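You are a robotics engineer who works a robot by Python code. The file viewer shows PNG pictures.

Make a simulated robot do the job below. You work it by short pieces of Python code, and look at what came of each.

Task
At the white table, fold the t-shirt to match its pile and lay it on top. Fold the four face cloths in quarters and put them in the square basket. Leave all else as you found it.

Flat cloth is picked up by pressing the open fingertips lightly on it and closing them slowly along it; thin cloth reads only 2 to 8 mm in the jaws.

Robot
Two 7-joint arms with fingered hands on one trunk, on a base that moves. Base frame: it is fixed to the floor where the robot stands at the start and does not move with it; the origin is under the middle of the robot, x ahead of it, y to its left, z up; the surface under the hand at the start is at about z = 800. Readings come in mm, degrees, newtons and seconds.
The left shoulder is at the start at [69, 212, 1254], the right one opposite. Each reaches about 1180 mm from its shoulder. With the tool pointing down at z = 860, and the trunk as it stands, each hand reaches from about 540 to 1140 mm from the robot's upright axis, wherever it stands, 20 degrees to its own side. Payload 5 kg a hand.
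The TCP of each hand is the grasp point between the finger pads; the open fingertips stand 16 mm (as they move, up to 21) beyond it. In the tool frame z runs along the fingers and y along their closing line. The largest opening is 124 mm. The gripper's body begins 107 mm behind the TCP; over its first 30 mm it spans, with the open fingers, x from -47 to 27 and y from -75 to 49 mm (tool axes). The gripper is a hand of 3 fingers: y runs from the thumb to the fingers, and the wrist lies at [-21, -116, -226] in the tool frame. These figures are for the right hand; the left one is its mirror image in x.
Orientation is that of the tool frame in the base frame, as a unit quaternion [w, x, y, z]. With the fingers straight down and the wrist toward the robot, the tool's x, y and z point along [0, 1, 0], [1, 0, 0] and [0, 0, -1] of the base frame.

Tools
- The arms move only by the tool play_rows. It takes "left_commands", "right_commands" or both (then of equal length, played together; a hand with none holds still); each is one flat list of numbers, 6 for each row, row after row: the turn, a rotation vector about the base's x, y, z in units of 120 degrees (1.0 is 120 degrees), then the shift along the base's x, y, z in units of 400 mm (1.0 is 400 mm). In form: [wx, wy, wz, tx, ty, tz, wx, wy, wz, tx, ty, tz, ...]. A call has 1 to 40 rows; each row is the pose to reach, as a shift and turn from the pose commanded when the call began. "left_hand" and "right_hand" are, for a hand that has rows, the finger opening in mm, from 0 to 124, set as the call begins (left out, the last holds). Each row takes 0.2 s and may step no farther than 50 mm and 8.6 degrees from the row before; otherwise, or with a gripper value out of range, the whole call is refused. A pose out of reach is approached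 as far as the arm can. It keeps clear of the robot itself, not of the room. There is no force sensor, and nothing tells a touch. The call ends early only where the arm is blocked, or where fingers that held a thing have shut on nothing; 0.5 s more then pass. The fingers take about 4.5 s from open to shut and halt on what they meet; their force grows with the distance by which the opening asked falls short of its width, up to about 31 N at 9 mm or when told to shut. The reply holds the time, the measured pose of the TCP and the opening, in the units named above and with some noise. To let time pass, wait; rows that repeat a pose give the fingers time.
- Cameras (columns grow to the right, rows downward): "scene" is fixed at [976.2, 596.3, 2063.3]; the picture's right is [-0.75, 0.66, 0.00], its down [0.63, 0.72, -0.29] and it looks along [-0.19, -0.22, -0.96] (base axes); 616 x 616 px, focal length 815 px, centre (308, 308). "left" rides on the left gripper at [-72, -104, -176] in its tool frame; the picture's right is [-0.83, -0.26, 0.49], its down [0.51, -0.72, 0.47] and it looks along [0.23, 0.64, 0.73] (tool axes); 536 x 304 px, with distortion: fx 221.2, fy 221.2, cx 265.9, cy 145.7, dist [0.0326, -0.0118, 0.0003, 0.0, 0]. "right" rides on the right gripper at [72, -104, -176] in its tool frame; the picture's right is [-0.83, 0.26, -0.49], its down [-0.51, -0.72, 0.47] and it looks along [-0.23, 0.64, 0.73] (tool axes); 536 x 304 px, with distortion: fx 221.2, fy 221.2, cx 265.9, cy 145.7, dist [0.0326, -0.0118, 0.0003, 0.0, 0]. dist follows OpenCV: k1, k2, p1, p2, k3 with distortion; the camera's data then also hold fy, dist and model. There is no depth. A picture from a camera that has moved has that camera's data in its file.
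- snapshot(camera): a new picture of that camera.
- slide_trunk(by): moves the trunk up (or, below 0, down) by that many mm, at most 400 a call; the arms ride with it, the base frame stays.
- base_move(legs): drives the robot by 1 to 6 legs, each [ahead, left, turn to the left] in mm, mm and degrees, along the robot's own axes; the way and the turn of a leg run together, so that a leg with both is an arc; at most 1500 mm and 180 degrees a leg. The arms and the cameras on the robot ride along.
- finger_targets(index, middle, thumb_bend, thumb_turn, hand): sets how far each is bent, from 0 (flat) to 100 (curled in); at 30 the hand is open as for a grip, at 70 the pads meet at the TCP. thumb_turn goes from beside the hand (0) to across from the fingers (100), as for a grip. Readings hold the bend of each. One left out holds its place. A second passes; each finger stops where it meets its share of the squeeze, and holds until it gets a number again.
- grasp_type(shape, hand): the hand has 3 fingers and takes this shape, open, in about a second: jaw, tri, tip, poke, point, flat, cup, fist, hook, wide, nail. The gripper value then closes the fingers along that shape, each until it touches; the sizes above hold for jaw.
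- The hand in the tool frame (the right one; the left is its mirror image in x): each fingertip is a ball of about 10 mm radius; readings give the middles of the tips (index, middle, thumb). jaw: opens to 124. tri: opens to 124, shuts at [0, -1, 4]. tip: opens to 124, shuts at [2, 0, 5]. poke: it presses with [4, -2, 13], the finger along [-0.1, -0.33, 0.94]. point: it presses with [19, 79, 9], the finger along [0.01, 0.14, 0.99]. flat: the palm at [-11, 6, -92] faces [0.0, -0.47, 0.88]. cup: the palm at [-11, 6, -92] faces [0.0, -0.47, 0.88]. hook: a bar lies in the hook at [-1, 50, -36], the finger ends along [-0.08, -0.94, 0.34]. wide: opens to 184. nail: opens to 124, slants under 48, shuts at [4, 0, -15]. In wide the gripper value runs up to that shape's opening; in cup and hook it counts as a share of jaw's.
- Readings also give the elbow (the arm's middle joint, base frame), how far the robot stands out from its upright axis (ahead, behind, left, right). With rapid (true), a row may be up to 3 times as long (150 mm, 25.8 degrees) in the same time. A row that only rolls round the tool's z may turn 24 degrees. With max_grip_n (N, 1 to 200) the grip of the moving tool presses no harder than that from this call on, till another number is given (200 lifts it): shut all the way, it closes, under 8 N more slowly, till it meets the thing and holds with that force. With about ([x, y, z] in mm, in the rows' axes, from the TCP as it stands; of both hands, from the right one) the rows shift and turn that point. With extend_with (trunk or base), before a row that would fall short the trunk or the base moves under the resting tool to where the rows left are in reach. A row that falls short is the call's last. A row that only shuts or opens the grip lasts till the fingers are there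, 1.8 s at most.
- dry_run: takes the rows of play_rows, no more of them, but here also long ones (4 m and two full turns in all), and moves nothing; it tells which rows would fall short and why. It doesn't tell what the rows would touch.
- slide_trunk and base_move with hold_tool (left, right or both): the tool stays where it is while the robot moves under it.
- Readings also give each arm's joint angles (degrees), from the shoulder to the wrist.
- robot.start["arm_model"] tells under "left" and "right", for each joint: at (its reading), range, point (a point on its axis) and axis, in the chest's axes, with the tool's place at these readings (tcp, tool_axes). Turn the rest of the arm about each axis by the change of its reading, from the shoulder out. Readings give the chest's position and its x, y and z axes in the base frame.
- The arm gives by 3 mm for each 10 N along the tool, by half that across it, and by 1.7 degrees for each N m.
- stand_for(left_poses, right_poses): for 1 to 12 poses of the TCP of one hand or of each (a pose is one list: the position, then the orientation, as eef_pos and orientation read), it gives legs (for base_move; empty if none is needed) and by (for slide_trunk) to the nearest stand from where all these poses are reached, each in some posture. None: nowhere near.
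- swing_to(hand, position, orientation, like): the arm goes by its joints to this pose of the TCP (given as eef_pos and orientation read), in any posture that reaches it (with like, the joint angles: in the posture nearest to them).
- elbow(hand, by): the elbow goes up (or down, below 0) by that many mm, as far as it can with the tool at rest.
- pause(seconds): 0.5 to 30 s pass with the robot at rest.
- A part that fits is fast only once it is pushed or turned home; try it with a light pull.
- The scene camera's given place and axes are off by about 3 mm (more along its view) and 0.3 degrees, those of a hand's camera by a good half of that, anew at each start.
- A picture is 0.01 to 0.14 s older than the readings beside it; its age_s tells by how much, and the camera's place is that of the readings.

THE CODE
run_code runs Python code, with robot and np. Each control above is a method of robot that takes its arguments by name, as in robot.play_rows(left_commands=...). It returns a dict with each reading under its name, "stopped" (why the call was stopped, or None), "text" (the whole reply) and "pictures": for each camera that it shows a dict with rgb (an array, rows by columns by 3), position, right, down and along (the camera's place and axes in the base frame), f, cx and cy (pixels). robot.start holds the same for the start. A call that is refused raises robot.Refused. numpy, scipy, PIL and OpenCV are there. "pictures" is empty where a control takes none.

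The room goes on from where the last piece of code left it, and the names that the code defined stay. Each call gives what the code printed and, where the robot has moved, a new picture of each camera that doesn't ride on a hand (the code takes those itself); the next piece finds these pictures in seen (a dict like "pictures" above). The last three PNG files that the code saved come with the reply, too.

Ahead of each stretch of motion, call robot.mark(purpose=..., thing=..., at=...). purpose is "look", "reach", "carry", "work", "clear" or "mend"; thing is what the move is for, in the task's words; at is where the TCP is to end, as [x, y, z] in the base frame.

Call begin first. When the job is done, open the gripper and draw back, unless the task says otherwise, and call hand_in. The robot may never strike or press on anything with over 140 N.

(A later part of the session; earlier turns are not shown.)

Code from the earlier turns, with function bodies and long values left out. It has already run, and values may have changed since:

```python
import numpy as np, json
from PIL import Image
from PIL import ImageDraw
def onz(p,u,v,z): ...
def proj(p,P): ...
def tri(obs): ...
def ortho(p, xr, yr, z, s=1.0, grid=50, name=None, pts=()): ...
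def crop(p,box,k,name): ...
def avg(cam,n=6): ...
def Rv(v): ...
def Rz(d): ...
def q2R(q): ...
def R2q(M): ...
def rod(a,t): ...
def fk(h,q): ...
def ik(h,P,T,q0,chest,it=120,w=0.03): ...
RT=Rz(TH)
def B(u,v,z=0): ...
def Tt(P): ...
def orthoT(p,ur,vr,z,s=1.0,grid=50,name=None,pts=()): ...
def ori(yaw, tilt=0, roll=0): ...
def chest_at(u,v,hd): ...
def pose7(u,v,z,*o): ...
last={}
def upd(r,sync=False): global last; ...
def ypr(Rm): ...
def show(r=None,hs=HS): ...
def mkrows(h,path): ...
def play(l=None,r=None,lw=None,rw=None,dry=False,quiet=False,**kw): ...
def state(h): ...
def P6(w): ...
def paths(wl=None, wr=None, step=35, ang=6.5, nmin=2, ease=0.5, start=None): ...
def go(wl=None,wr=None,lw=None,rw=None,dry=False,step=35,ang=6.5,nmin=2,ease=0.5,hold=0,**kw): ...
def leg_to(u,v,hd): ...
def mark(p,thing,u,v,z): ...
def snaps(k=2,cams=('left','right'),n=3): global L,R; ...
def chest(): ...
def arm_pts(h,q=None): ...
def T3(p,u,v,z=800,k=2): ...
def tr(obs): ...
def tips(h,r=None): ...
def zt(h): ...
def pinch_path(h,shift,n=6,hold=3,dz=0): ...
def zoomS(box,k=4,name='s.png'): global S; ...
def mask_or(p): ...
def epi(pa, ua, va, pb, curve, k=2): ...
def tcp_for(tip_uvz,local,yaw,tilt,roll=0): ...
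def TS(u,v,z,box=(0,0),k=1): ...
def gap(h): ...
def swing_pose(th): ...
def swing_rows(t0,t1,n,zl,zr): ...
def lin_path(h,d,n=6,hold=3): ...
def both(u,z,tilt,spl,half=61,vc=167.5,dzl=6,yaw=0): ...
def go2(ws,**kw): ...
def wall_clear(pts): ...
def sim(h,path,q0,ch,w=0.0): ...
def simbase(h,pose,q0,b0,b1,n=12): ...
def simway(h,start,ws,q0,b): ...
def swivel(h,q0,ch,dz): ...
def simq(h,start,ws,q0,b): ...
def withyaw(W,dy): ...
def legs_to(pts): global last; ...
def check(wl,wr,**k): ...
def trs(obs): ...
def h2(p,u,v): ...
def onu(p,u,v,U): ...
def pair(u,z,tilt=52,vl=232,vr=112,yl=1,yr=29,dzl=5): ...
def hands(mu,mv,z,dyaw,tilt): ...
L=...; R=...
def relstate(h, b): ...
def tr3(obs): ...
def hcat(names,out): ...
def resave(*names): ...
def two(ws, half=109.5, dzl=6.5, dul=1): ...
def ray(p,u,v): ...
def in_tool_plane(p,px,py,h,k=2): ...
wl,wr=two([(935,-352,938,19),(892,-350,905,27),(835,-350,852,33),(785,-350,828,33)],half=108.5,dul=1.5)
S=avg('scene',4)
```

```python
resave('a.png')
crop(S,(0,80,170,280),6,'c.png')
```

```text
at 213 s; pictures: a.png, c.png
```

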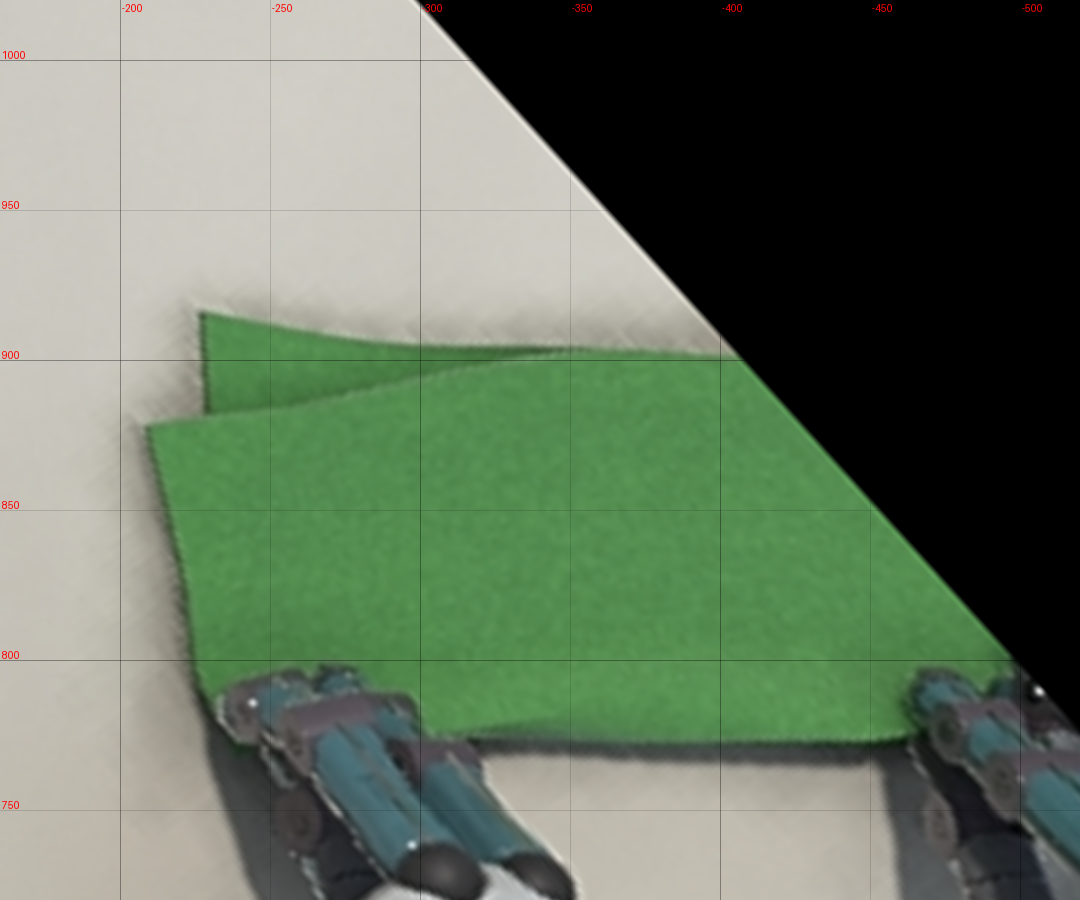

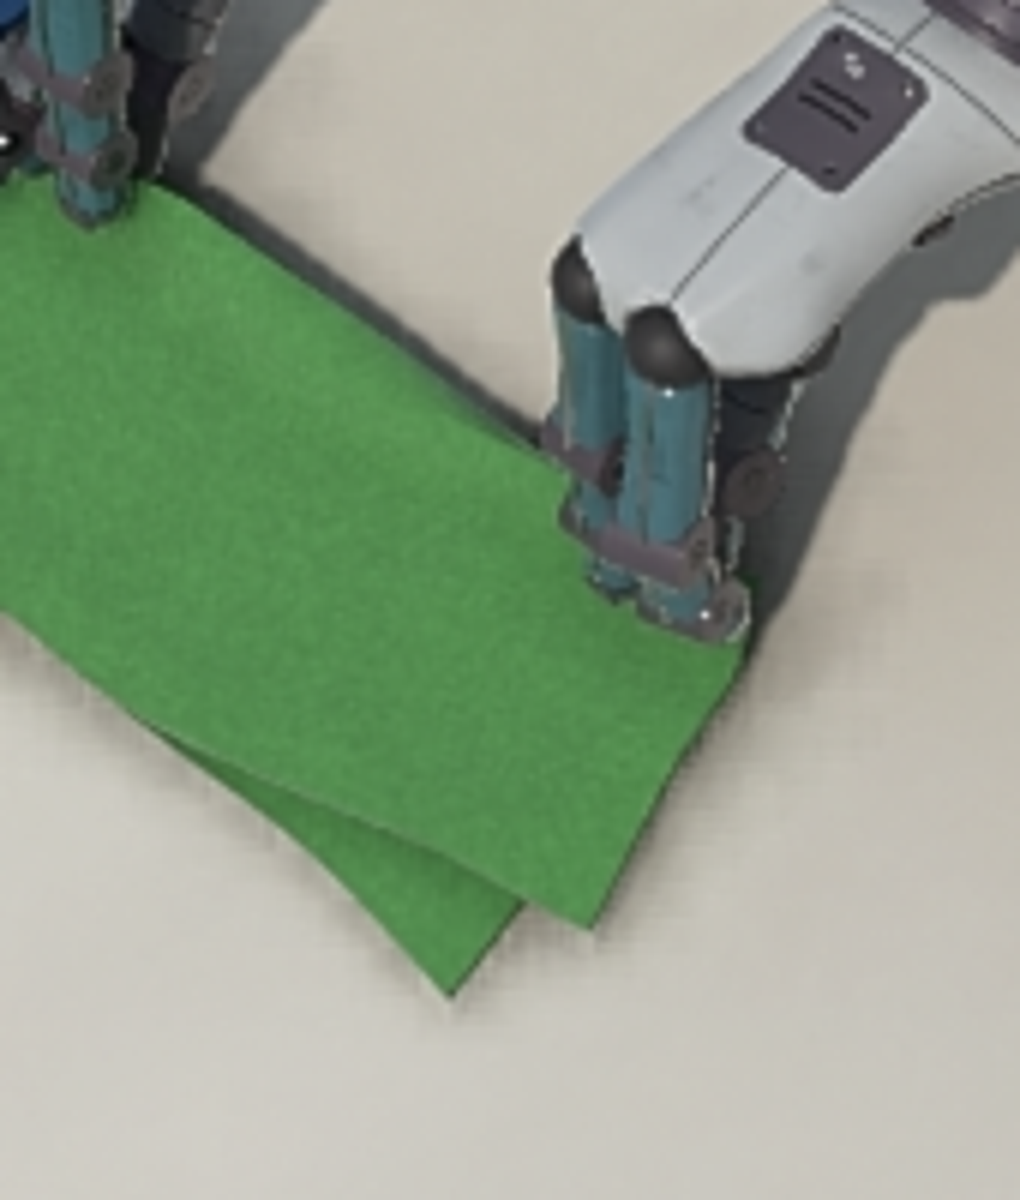

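```python
TH40=[0,-30.5,4]
for yaw,tilt in ((-90,45),(-75,45),(-70,40)):
    e=tcp_for((795,-175,835),TH40,yaw,tilt)
    wl=[(777,-241,850,0,32),(778,-205,885,-25,33),e]
    print(yaw,tilt,np.round(e)); check(wl,None)
    s=np.r_[wl[-1]]; q,info=simq('left',state('left'),wl,last['left_joint angles'],(36,-359,0.6))
    for ws in ([tcp_for((795,-240,818),TH40,yaw,tilt),tcp_for((865,-228,818),TH40,yaw,tilt)],[tcp_for((900,-245,850),TH40,yaw,tilt)],[(835,-360,880,-90,1),(835,-360,822,-90,1)]):
        q,info=simq('left',s,ws,q,(36,-359,0.6)); s=np.r_[ws[-1],0][:6]; print('   ',q.round(),info)
```

```text
-90 45 [ 795. -194.  859.  -90.   45.    0.]
left 17 err 0.0 wall 340 j4 120.0 q [ 97.  46. -99.  68.  -1.  65.  65.] elb [ 440.  175. 1133.]
    [ 97.  33. -99.  51.  -0.  69.  66.] {'err': 0.0, 'wall': 480, 'j4': 69, 'j6': (59, 69), 'j2': 33, 'elb': [497.0, 91.0, 1109.0]}
    [ 99.  29. -99.  45.  -0.  72.  69.] {'err': 0.0, 'wall': 584, 'j4': 48, 'j6': (70, 71), 'j2': 28, 'elb': [519.0, 58.0, 1120.0]}
    [ 122.   20. -129.   72.  -25.   38.  102.] {'err': 0.0, 'wall': 586, 'j4': 75, 'j6': (37, 65), 'j2': 19, 'elb': [563.0, -3.0, 1277.0]}
-75 45 [ 800. -193.  859.  -75.   45.    0.]
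left 15 err 0.0 wall 340 j4 120.0 q [ 91.  53. -91.  80.  -1.  46.  66.] elb [ 390.  215. 1116.]
    [ 92.  41. -91.  67.  -1.  48.  67.] {'err': 0.0, 'wall': 424, 'j4': 81, 'j6': (40, 47), 'j2': 41, 'elb': [452.0, 147.0, 1095.0]}
    [ 95.  38. -91.  62.  -1.  49.  70.] {'err': 0.0, 'wall': 510, 'j4': 64, 'j6': (48, 49), 'j2': 37, 'elb': [476.0, 124.0, 1109.0]}
    [ 121.   21. -127.   72.  -28.   38.  103.] {'err': 0.0, 'wall': 531, 'j4': 75, 'j6': (38, 46), 'j2': 20, 'elb': [562.0, 2.0, 1271.0]}
-70 40 [ 802. -195.  858.  -70.   40.    0.]
left 14 err 0.0 wall 341 j4 120.0 q [ 96.  54. -97.  85.   0.  36.  67.] elb [ 389.  224. 1142.]
    [ 96.  43. -97.  73.   1.  38.  68.] {'err': 0.0, 'wall': 416, 'j4': 86, 'j6': (30, 37), 'j2': 43, 'elb': [452.0, 160.0, 1122.0]}
    [ 99.  40. -98.  68.   1.  39.  71.] {'err': 0.0, 'wall': 498, 'j4': 70, 'j6': (38, 38), 'j2': 39, 'elb': [476.0, 137.0, 1138.0]}
    [ 123.   19. -132.   72.  -21.   37.   99.] {'err': 0.0, 'wall': 525, 'j4': 75, 'j6': (37, 38), 'j2': 19, 'elb': [564.0, -9.0, 1285.0]}
at 213 s; pictures: none, as the robot has not moved
```

```python
print([ (j['range']) for j in robot.start['arm_model']['left']['joints']] if 'joints' in robot.start['arm_model']['left'] else robot.start['arm_model']['left'])
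for yaw,tilt in ((-70,40),(-55,38),(-45,38)):
    e=tcp_for((785,-185,835),TH40,yaw,tilt)
    wl=[(777,-241,850,0,32),(778,-205,885,-25,33),e]
    s=np.r_[wl[-1]]; q,info=simq('left',state('left'),wl,last['left_joint angles'],(36,-359,0.6)); print(yaw,tilt,q.round(),info)
    for ws in ([tcp_for((795,-240,818),TH40,yaw,tilt),tcp_for((865,-228,818),TH40,yaw,tilt)],[tcp_for((900,-245,850),TH40,yaw,tilt)],[(860,-230,900,yaw,15),(835,-360,880,-90,1),(835,-360,822,-90,1)],[(835,-360,980,-80,1),(800,-360,1000,0,0)],[(1030,-400,860,0,-5)]):
        q,info=simq('left',s,ws,q,(36,-359,0.6)); s=np.r_[ws[-1],0][:6]; print('   ',q.round(),info)
```

```text
{'at': [6.73, 49.54, 45.68, 126.27, 62.99, -89.56, 4.26], 'range': [[-66.0, 170.0], [-23.0, 147.0], [-147.0, 147.0], [2.0, 144.0], [-164.0, 164.0], [-115.0, 115.0], [-172.0, 172.0]], 'point': [[20.0, 127.9, 0.0], [20.0, 211.7, 0.0], [30.9, 320.9, -92.5], [79.0, 592.4, -286.0], [160.0, 613.6, -166.6], [299.0, 590.8, 98.6], [348.0, 590.8, 73.4]], 'axis': [[0.0, -1.0, 0.0], [0.9931, 0.0, 0.1172], [-0.076, -0.7608, 0.6445], [0.7728, -0.4534, -0.4441], [-0.463, 0.0757, -0.8831], [-0.0357, -0.9971, -0.0668], [-0.8892, 0.0012, 0.4576]], 'slides': [False, False, False, False, False, False, False], 'tcp': [501.3, 569.3, -54.2], 'tool_axes': [[0.0017, 1.0, 0.0008], [0.9005, -0.0019, 0.4348], [0.4348, -0.0001, -0.9005]]}
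-70 40 [ 95.  55. -97.  88.   0.  34.  66.] {'err': 0.0, 'wall': 342, 'j4': 119, 'j6': (-69, 34), 'j2': 46, 'elb': [386.0, 228.0, 1141.0]}
    [ 96.  43. -97.  73.   1.  38.  68.] {'err': 0.0, 'wall': 413, 'j4': 87, 'j6': (30, 37), 'j2': 43, 'elb': [451.0, 160.0, 1122.0]}
    [ 99.  40. -98.  68.   0.  39.  72.] {'err': 0.0, 'wall': 498, 'j4': 70, 'j6': (38, 38), 'j2': 39, 'elb': [476.0, 137.0, 1137.0]}
    [ 123.   19. -132.   72.  -21.   37.   99.] {'err': 0.0, 'wall': 495, 'j4': 82, 'j6': (29, 38), 'j2': 19, 'elb': [564.0, -9.0, 1285.0]}
    [ 144.   25. -144.   98.  -15.   -2.  169.] {'err': 81.0, 'wall': 609, 'j4': 98, 'j6': (-1, 37), 'j2': 18, 'elb': [507.0, 47.0, 1433.0]}
    [ 107.   -9. -144.    5.  -24.   47.  169.] {'err': 140.7, 'wall': 623, 'j4': 94, 'j6': (0, 56), 'j2': -12, 'elb': [565.0, -234.0, 1150.0]}
-55 38 [ 88.  58. -88.  97.  -0.  14.  68.] {'err': 0.0, 'wall': 343, 'j4': 119, 'j6': (-69, 13), 'j2': 46, 'elb': [352.0, 246.0, 1122.0]}
    [ 91.  47. -90.  84.  -0.  16.  70.] {'err': 0.0, 'wall': 385, 'j4': 97, 'j6': (9, 16), 'j2': 47, 'elb': [420.0, 186.0, 1106.0]}
    [ 97.  44. -94.  80.  -0.  17.  74.] {'err': 0.0, 'wall': 461, 'j4': 82, 'j6': (16, 16), 'j2': 44, 'elb': [449.0, 166.0, 1129.0]}
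    [ 126.   16. -138.   72.  -10.   36.   92.] {'err': 0.0, 'wall': 471, 'j4': 90, 'j6': (11, 37), 'j2': 16, 'elb': [568.0, -29.0, 1307.0]}
    [ 144.   25. -144.   98.  -15.   -2.  169.] {'err': 81.0, 'wall': 609, 'j4': 98, 'j6': (-1, 35), 'j2': 16, 'elb': [507.0, 47.0, 1433.0]}
    [ 107.   -9. -144.    5.  -24.   47.  169.] {'err': 140.7, 'wall': 623, 'j4': 94, 'j6': (0, 56), 'j2': -12, 'elb': [565.0, -234.0, 1150.0]}
-45 38 [ 79.  59. -78. 103.  -6.   1.  73.] {'err': 0.0, 'wall': 343, 'j4': 119, 'j6': (-69, 0), 'j2': 46, 'elb': [327.0, 249.0, 1093.0]}
    [ 85.  48. -82.  90.  -5.   3.  73.] {'err': 0.0, 'wall': 374, 'j4': 102, 'j6': (-3, 2), 'j2': 48, 'elb': [398.0, 193.0, 1079.0]}
    [ 92.  46. -88.  86.  -3.   3.  76.] {'err': 0.0, 'wall': 445, 'j4': 88, 'j6': (2, 2), 'j2': 45, 'elb': [431.0, 176.0, 1107.0]}
    [ 125.   17. -137.   72.  -12.   36.   94.] {'err': 0.0, 'wall': 457, 'j4': 95, 'j6': (-1, 37), 'j2': 16, 'elb': [567.0, -25.0, 1303.0]}
    [ 144.   25. -144.   98.  -15.   -2.  169.] {'err': 81.0, 'wall': 609, 'j4': 98, 'j6': (-1, 36), 'j2': 17, 'elb': [507.0, 47.0, 1433.0]}
    [ 107.   -9. -144.    5.  -24.   47.  169.] {'err': 140.7, 'wall': 623, 'j4': 94, 'j6': (0, 56), 'j2': -12, 'elb': [565.0, -234.0, 1150.0]}
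at 213 s; pictures: none, as the robot has not moved
```

```python
e=tcp_for((770,-180,830),TH40,-60,39)
wl=[(777,-241,852,0,32),(772,-205,872,-25,34),e]
l0=lin_path('left',[0,0,4],2,1)
st=state('left'); st[2]+=4
l1,_=paths(wl,None,start={'left':st},step=30,ang=7)
d=play(l0+l1,dry=True); assert 'every row is in reach' in d['text']
mark('mend','green face cloth',*e[:3])
play(l0+l1,lw=40)
snaps(2); S=avg('scene',4)
orthoT(S,(720,1020),(-520,-160),803,3,50,'a.png')
```

```text
every row is in reach
left fingertips at the last pose, as now bent (base frame): [[804.0, -37.0, 854.0], [820.0, -14.0, 850.0], [798.0, -18.0, 842.0]]
t 217.0 stopped None robot [  36. -359.] 0.6 chest z 1262.6
  left [ 779.6 -196.4  852.6] [-60.   39.1  -0. ] err [-1.   2.   0.3] w 41.8 bend [57.0, 57.0, 56.0, 100.0] 
     tips [[-7.8, 30.0, 5.3], [15.3, 30.4, 4.1], [-0.1, -30.6, 2.9]] q [ 83.  59. -82.  96. -10.  21.  75.]
at 217 s; pictures: scene, left.png, right.png, a.png
```

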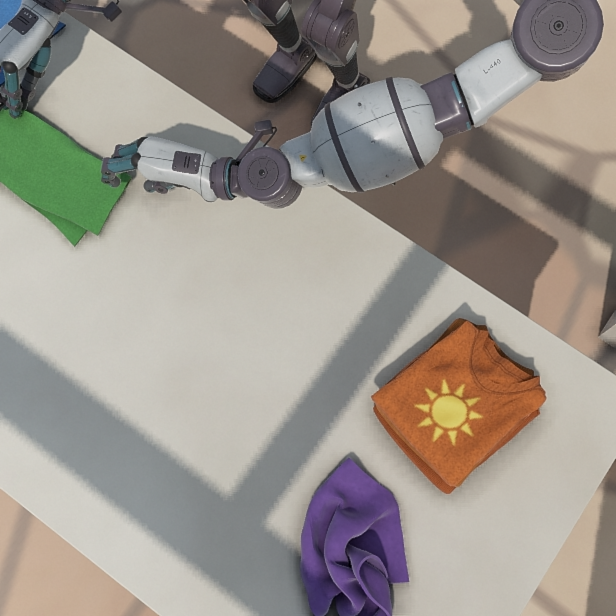

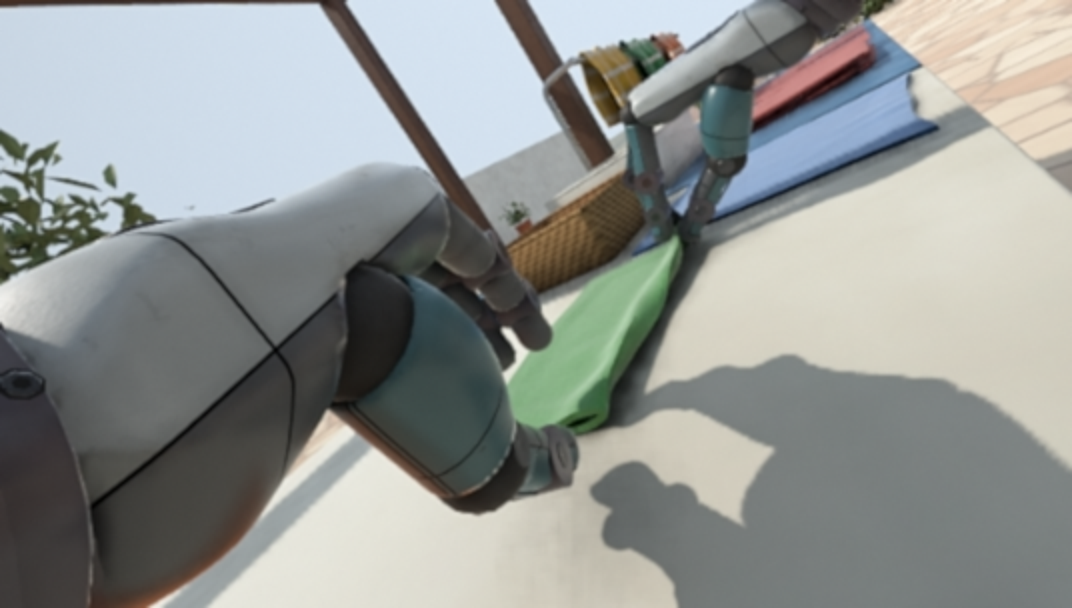

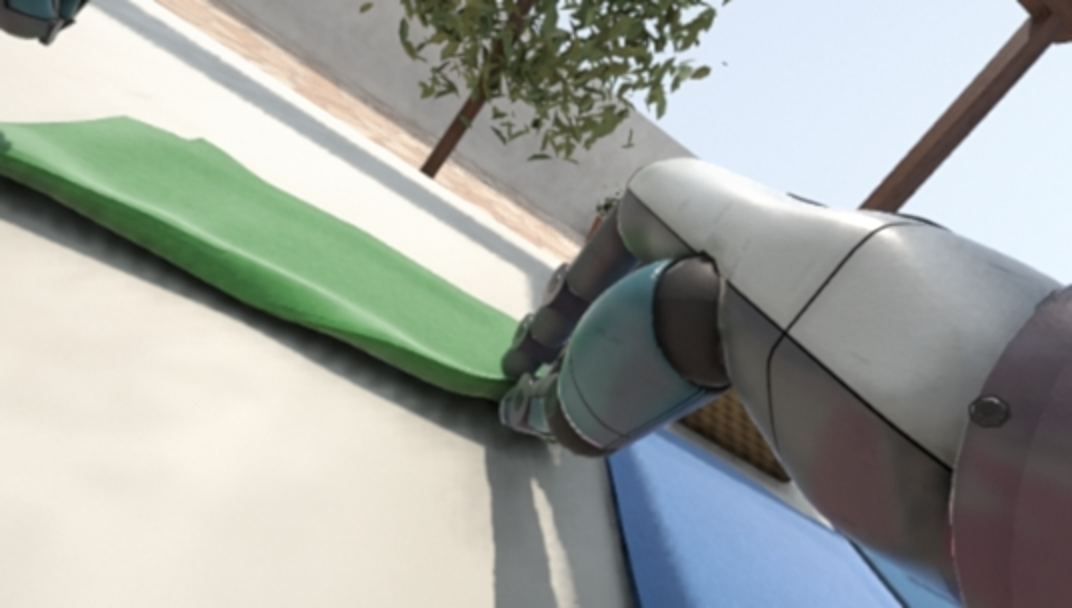

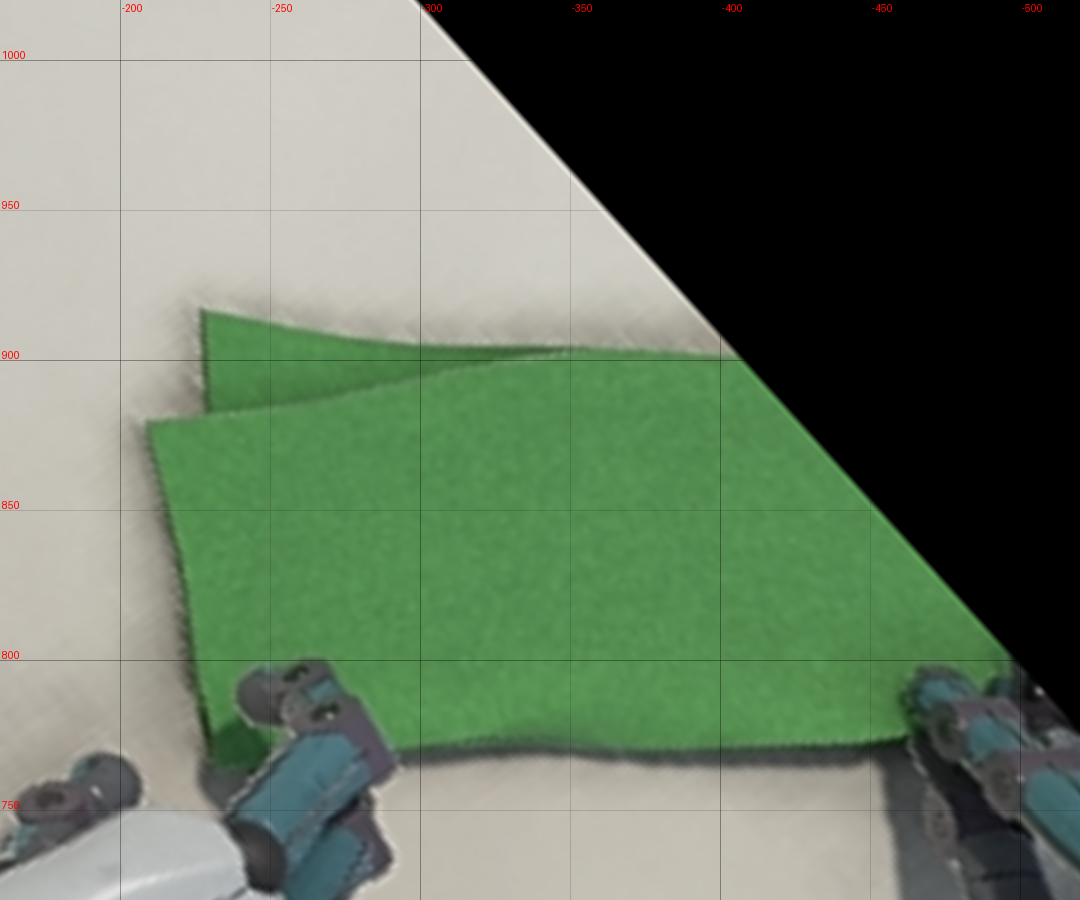

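```python
L=avg('left',8); crop(L,(240,150,350,250),10,'a.png')
for nm,(x,y) in dict(top=(592,407),bottom=(585,433),back=(607,418)).items():
    o,d=ray(L,(x-.5)/2,(y-.5)/2); o=Tt(o); d=RT.T@d; t=(-220-o[1])/d[1]; print(nm,(o+t*d).round(1))
```

```text
top [ 776.1 -220.   819.2]
bottom [ 792.1 -220.   803.5]
back [ 771.4 -220.   811.1]
at 217 s; pictures: a.png
```

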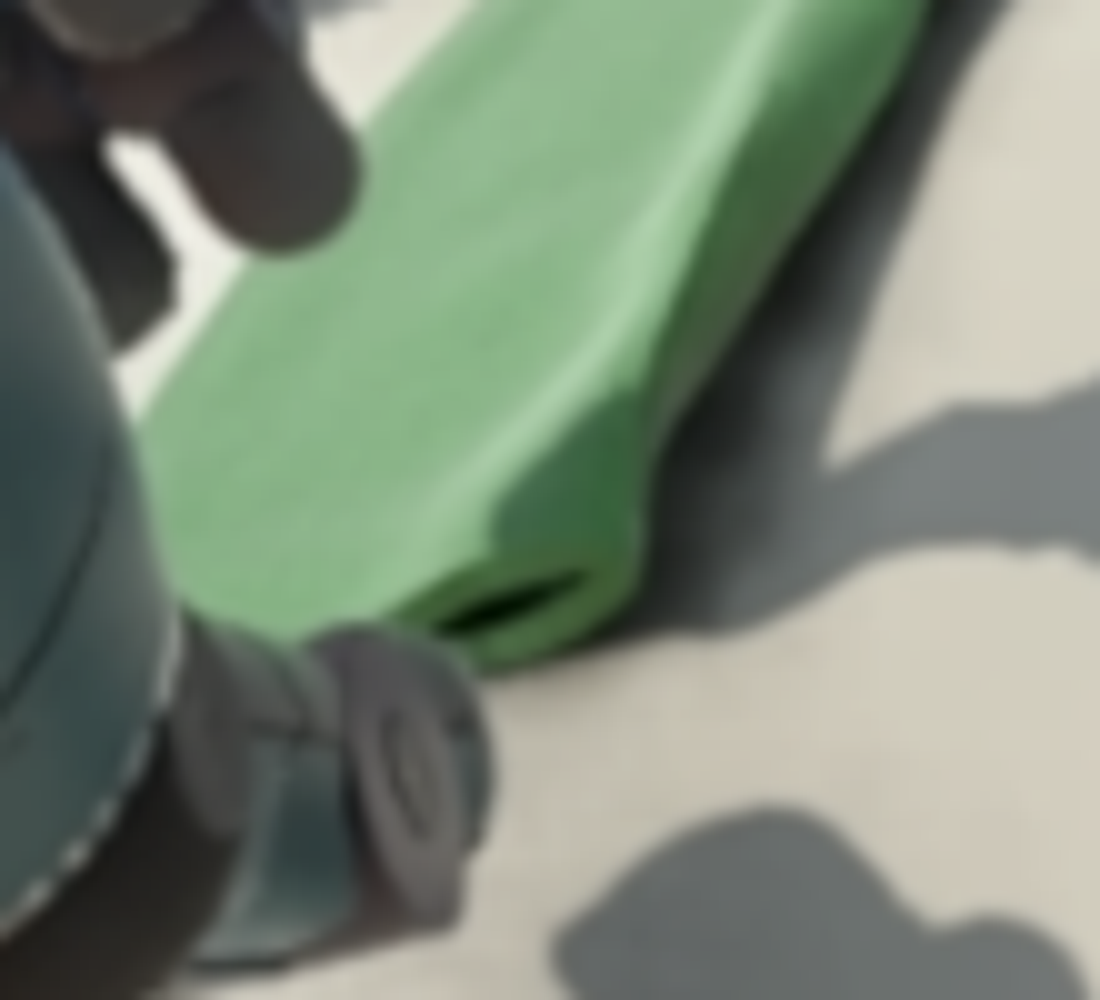

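```python
THL=[0,-30.6,3.0]
e=tcp_for((873,-211,826),THL,-55,36)
wl=[tcp_for((830,-195,838),THL,-57,37),e]
check(wl,None)
mark('mend','green face cloth',*e[:3])
go(wl,None,step=25,hold=1)
snaps(2); S=avg('scene',6)
def tipsT(h): return np.array([Tt(t) for t in tips(h)])
print(tipsT('left').round(1))
def overlay(p,box,k,name,pts):
    im=Image.fromarray(p['rgb']).crop(box); im=im.resize((im.width*k,im.height*k),Image.BICUBIC); d=ImageDraw.Draw(im)
    for P in pts:
        x,y=proj(p,P); r=p['f']*10/((np.array(P)-p['position'])@p['along'])*k
        x=(x+.5-box[0])*k; y=(y+.5-box[1])*k; d.ellipse([x-r,y-r,x+r,y+r],outline=(255,0,0))
    im.save(name)
overlay(S,(50,185,150,275),10,'a.png',tips('left'))
```

```text
left 4 err 0.0 wall 374 j4 94.0 q [ 91.  48. -88.  83. -13.  18.  82.] elb [ 419.  187. 1109.]
t 218.7 stopped None robot [  36. -359.] 0.6 chest z 1262.6
  left [ 885.1 -227.4  847.3] [-54.8  36.3   0. ] err [-1.1  2.5  0.9] w 41.8 bend [57.0, 57.0, 56.0, 100.0] 
     tips [[-7.8, 30.0, 5.3], [15.3, 30.4, 4.1], [-0.1, -30.6, 2.9]] q [ 91.  48. -88.  83. -13.  18.  82.]
[[ 894.4 -254.2  860.8]
 [ 913.1 -240.5  862. ]
 [ 871.8 -208.7  826.8]]
at 219 s; pictures: scene, left.png, right.png, a.png
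```

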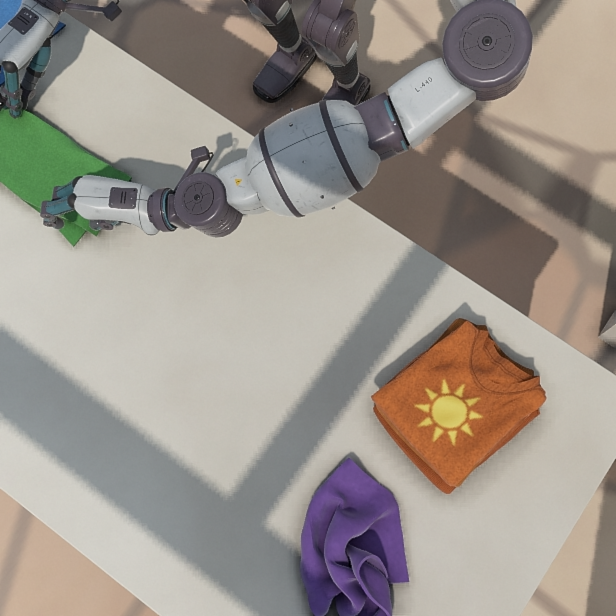

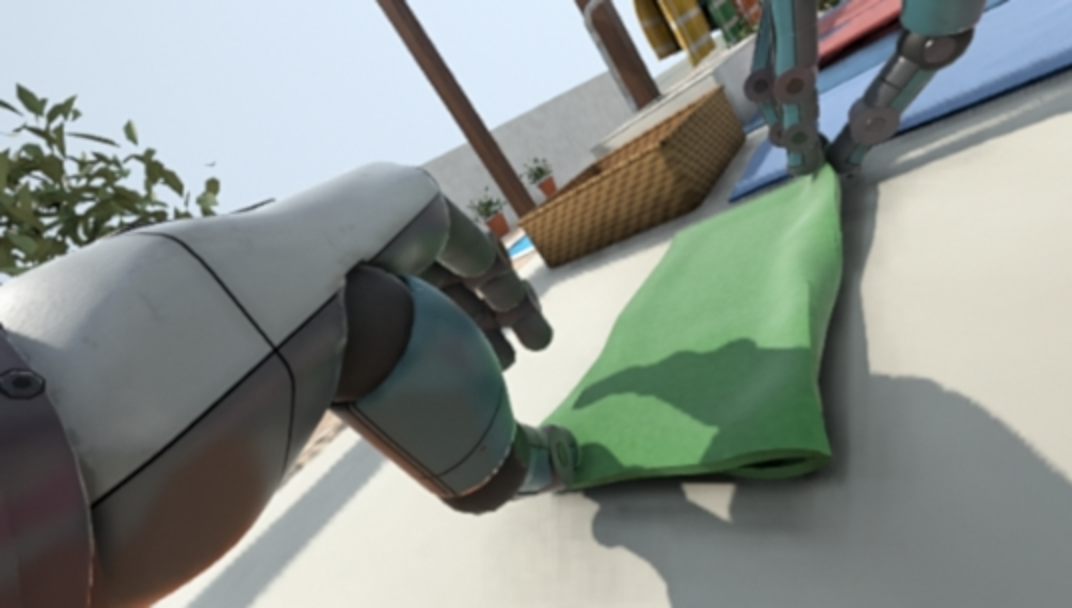

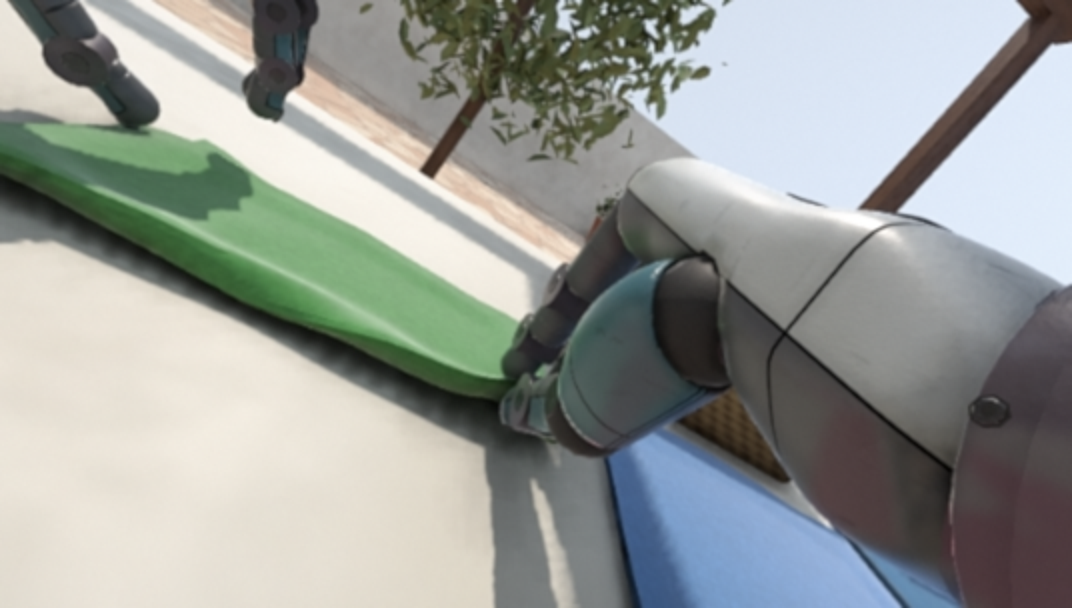

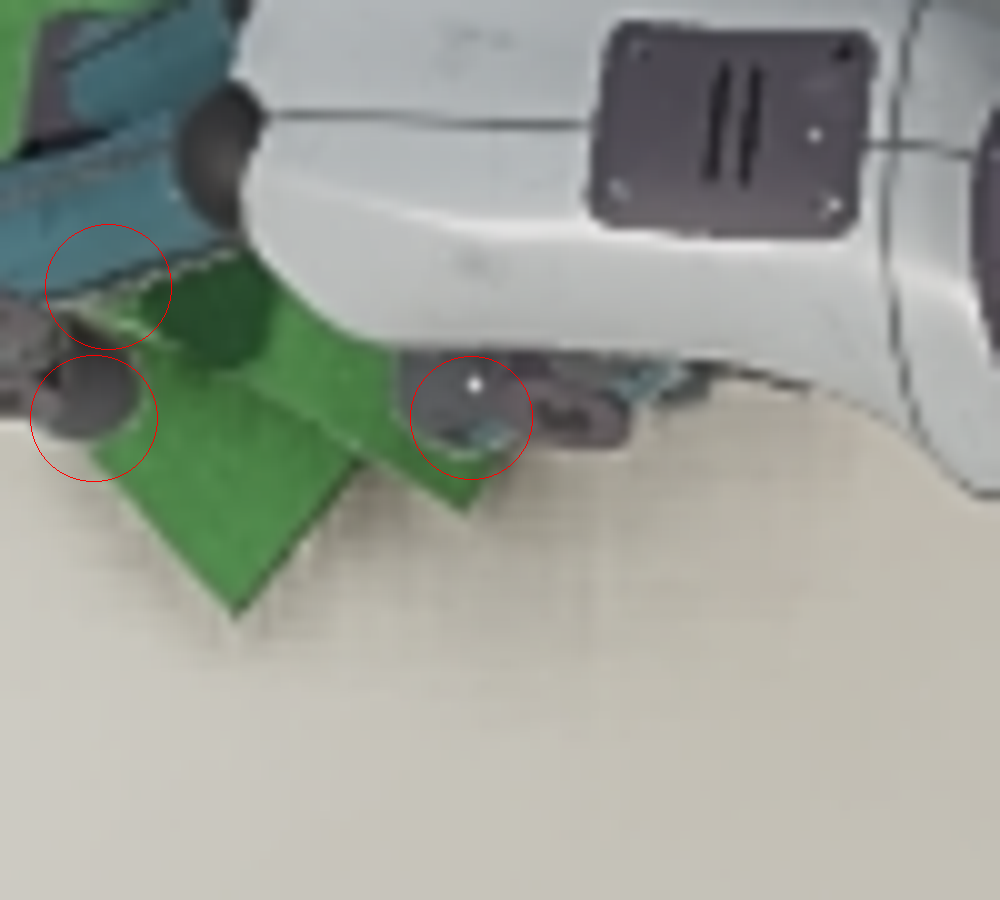

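```python
mark('mend','green face cloth',*tcp_for((909,-218,815),THL,-55,36)[:3])
go([tcp_for((873,-211.5,814.5),THL,-55,36)],None,step=7,hold=1)
print(tipsT('left').round(1))
go([tcp_for((892,-213,814.5),THL,-55,36),tcp_for((909,-218,815),THL,-55,36)],None,step=8,hold=1)
print(tipsT('left').round(1))
snaps(2); S=avg('scene',6)
overlay(S,(20,175,150,285),8,'a.png',tips('left'))
```

```text
t 219.7 stopped None robot [  36. -359.] 0.6 chest z 1262.6
  left [ 884.4 -227.   839.3] [-54.9  36.1  -0. ] err [-1.8  3.3  4.4] w 40.6 bend [57.0, 57.0, 57.0, 100.0] 
     tips [[-7.8, 30.0, 5.3], [15.3, 30.4, 4.1], [0.0, -26.3, 3.2]] q [ 90.  48. -88.  82. -13.  18.  82.]
[[ 893.8 -253.9  852.7]
 [ 912.5 -240.3  853.9]
 [ 873.3 -211.2  821.2]]
t 221.2 stopped None robot [  36. -359.] 0.6 chest z 1262.6
  left [ 919.2 -234.2  841.8] [-54.7  35.9  -0.3] err [-3.   2.6  6.4] w 42.6 bend [57.0, 57.0, 56.0, 100.0] 
     tips [[-7.8, 30.0, 5.3], [15.3, 30.4, 4.1], [-0.4, -31.6, 3.0]] q [ 92.  44. -88.  76. -13.  21.  83.]
[[ 928.6 -261.1  855.1]
 [ 947.3 -247.4  856.3]
 [ 905.1 -215.   820.8]]
at 221 s; pictures: scene, left.png, right.png, a.png
```

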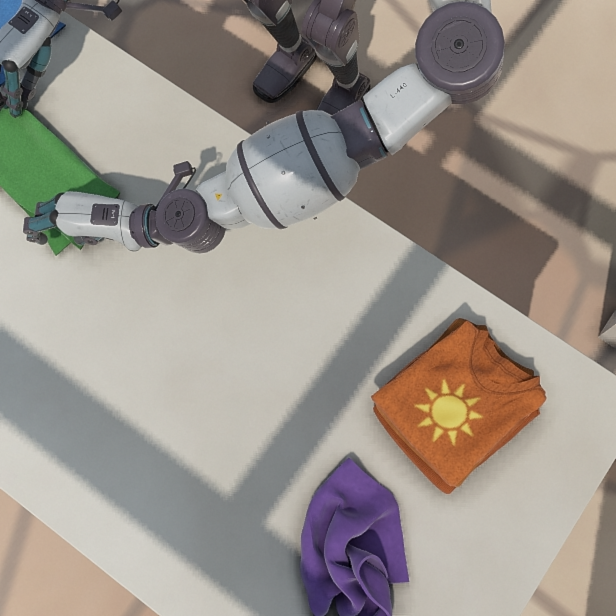

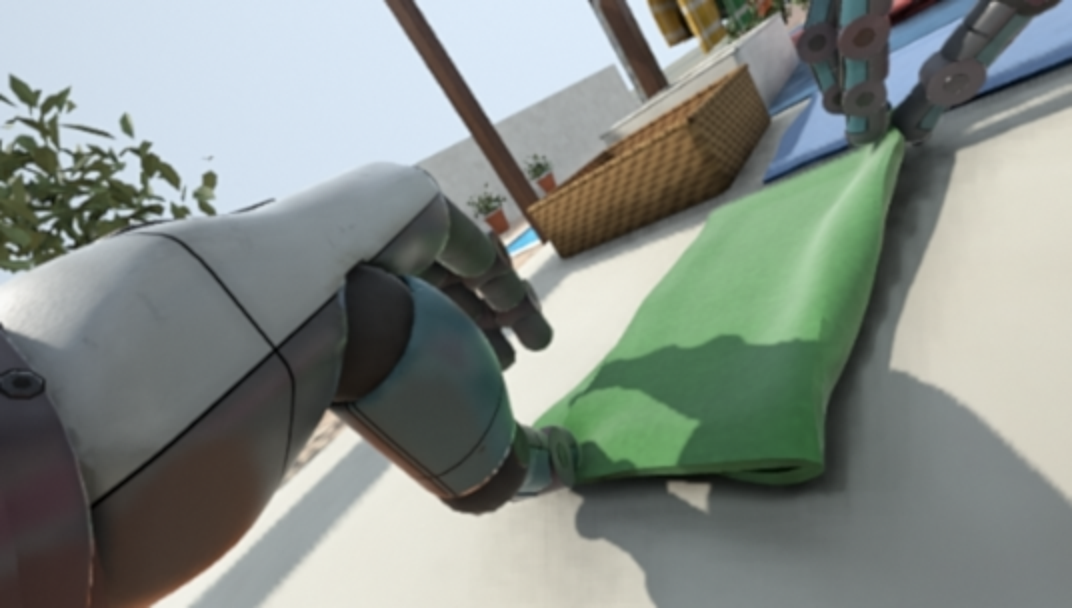

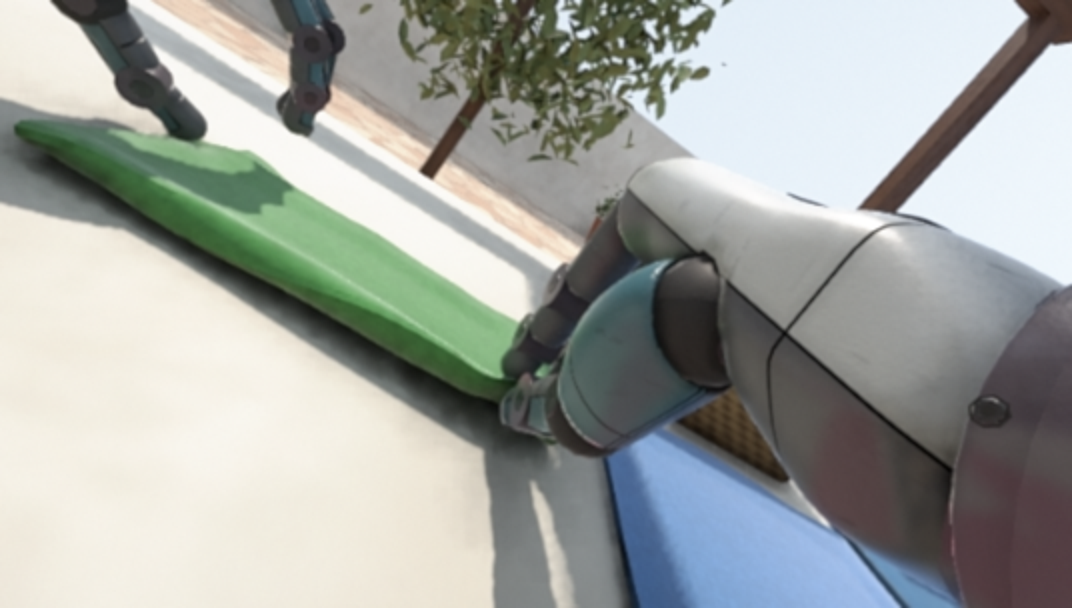

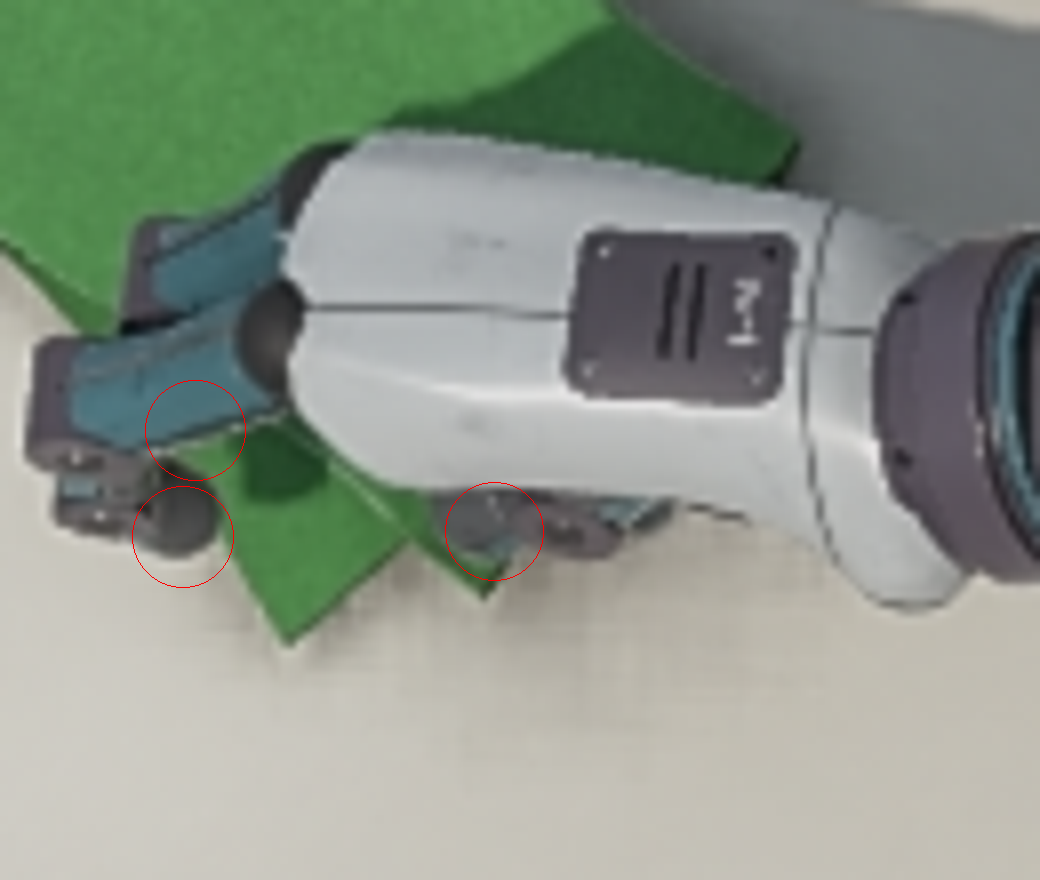

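```python
box=(20,175,150,285)
print('top corner',TS(485,598,804,box,8),'bottom corner',TS(288,645,802,box,8),'cross',TS(408,541,804,box,8),'fold end',TS(800,143,808,box,8))
s=state('left')
wl=[(s[0]-3,s[1]+3,s[2]+20,-53,36),(890,-205,865,-20,25),(860,-185,868,5,6)]
check(wl,None)
mark('mend','green face cloth',*wl[-1][:3])
go(wl,None,step=25,lw=44,hold=1)
snaps(2); S=avg('scene',6)
orthoT(S,(740,1000),(-420,-160),804,4,50,'a.png')
```

```text
top corner [ 915.2 -214.8  804. ] bottom corner [ 946.6 -241.8  802. ] cross [ 915.  -235.9  804. ] fold end [ 799.2 -226.   808. ]
left 12 err 0.0 wall 442 j4 102.0 q [ 121.   41. -118.  101.   40.  -54.   90.] elb [ 483.  147. 1270.]
t 224.3 stopped None robot [  36. -359.] 0.6 chest z 1260.8
  left [ 858.  -182.6  868.9] [ 5.   6.2 -0.3] err [-2.   2.4  0.9] w 44.8 bend [56.0, 56.0, 56.0, 100.0] 
     tips [[-9.5, 31.8, 5.6], [14.6, 31.8, 4.3], [-0.8, -33.2, 4.6]] q [ 120.   42. -116.  102.   39.  -55.   89.]
at 224 s; pictures: scene, left.png, right.png, a.png
```

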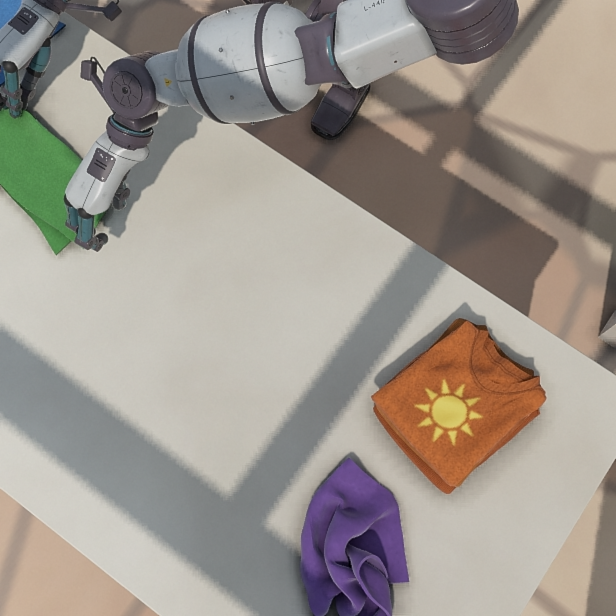

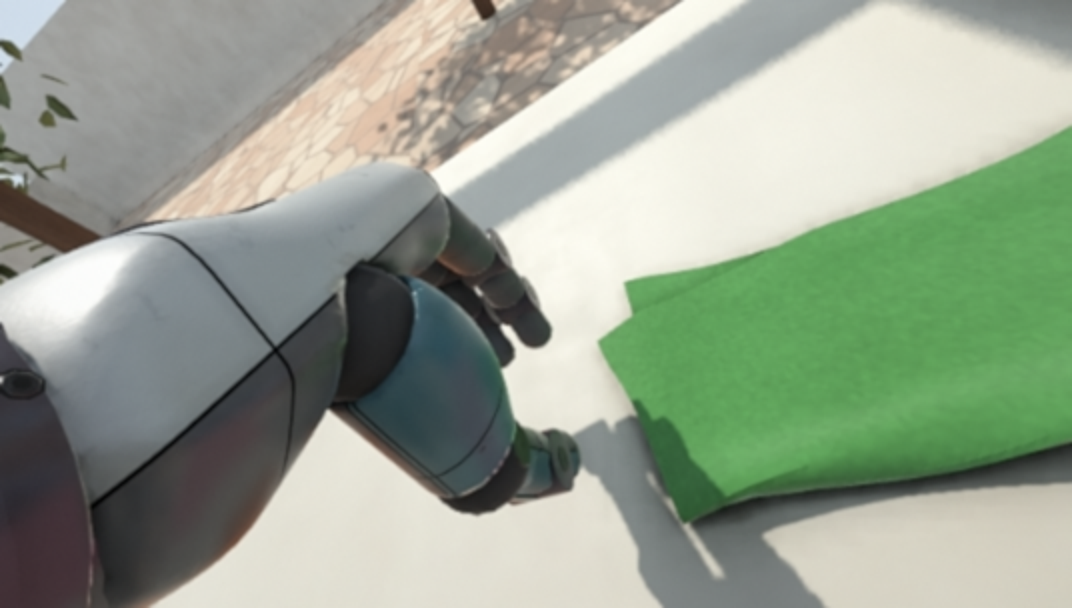

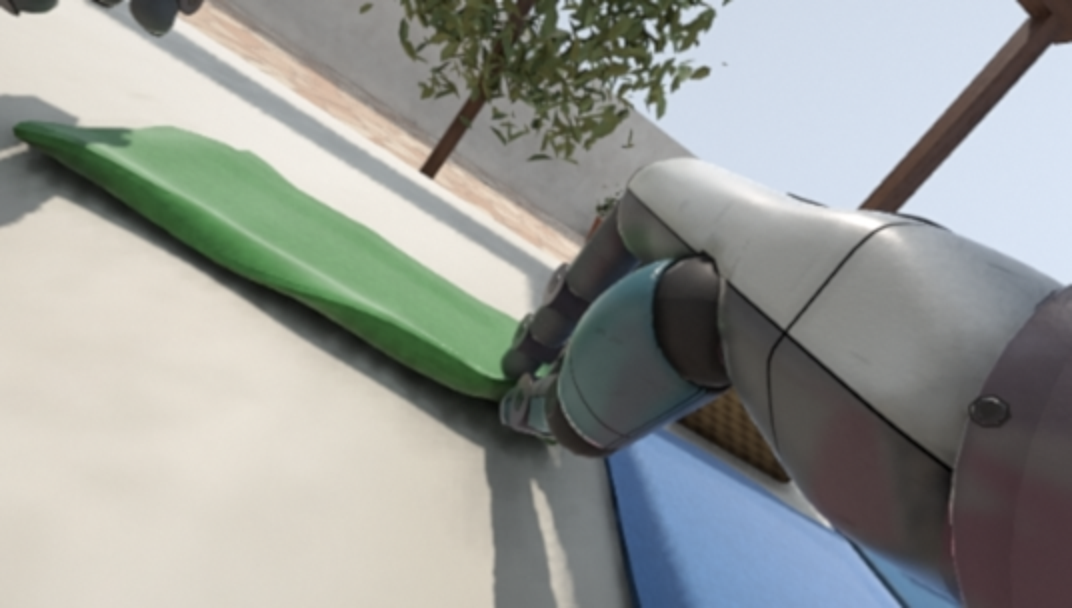

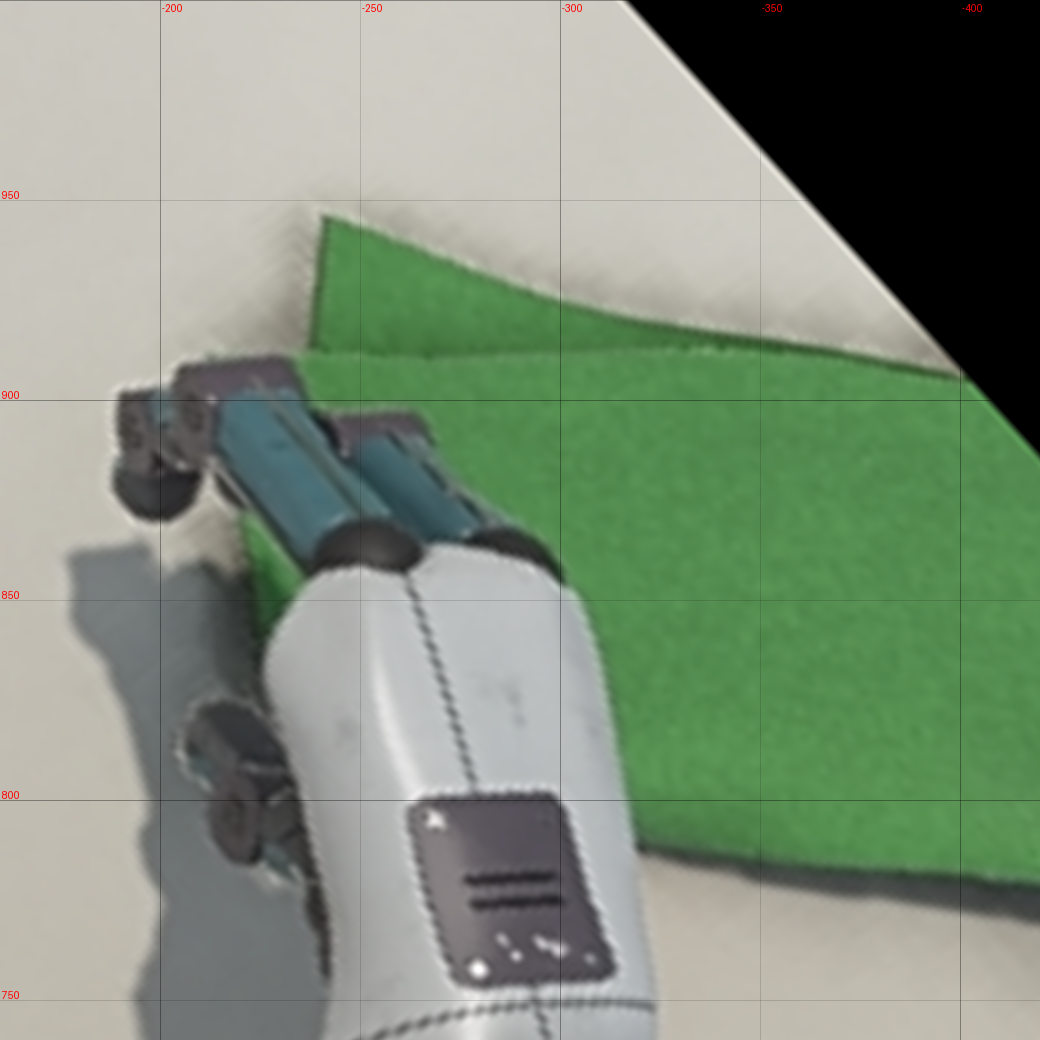

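```python
orthoT(L,(780,980),(-340,-160),810,5,10,'a.png')
print([T3(L,*p,810)[:2].tolist() for p in [(599,342),(632,402),(683,520),(625,282),(633,315)]])
print(tipsT('left').round(1))
overlay(S,(50,185,150,275),10,'b.png',tips('left'))
```

```text
[[907.6, -206.0], [861.4, -214.0], [799.4, -219.1], [943.4, -235.1], [915.5, -232.0]]
[[ 890.9 -189.3  866.8]
 [ 888.7 -165.3  868. ]
 [ 825.7 -186.3  860.8]]
at 224 s; pictures: a.png, b.png
```

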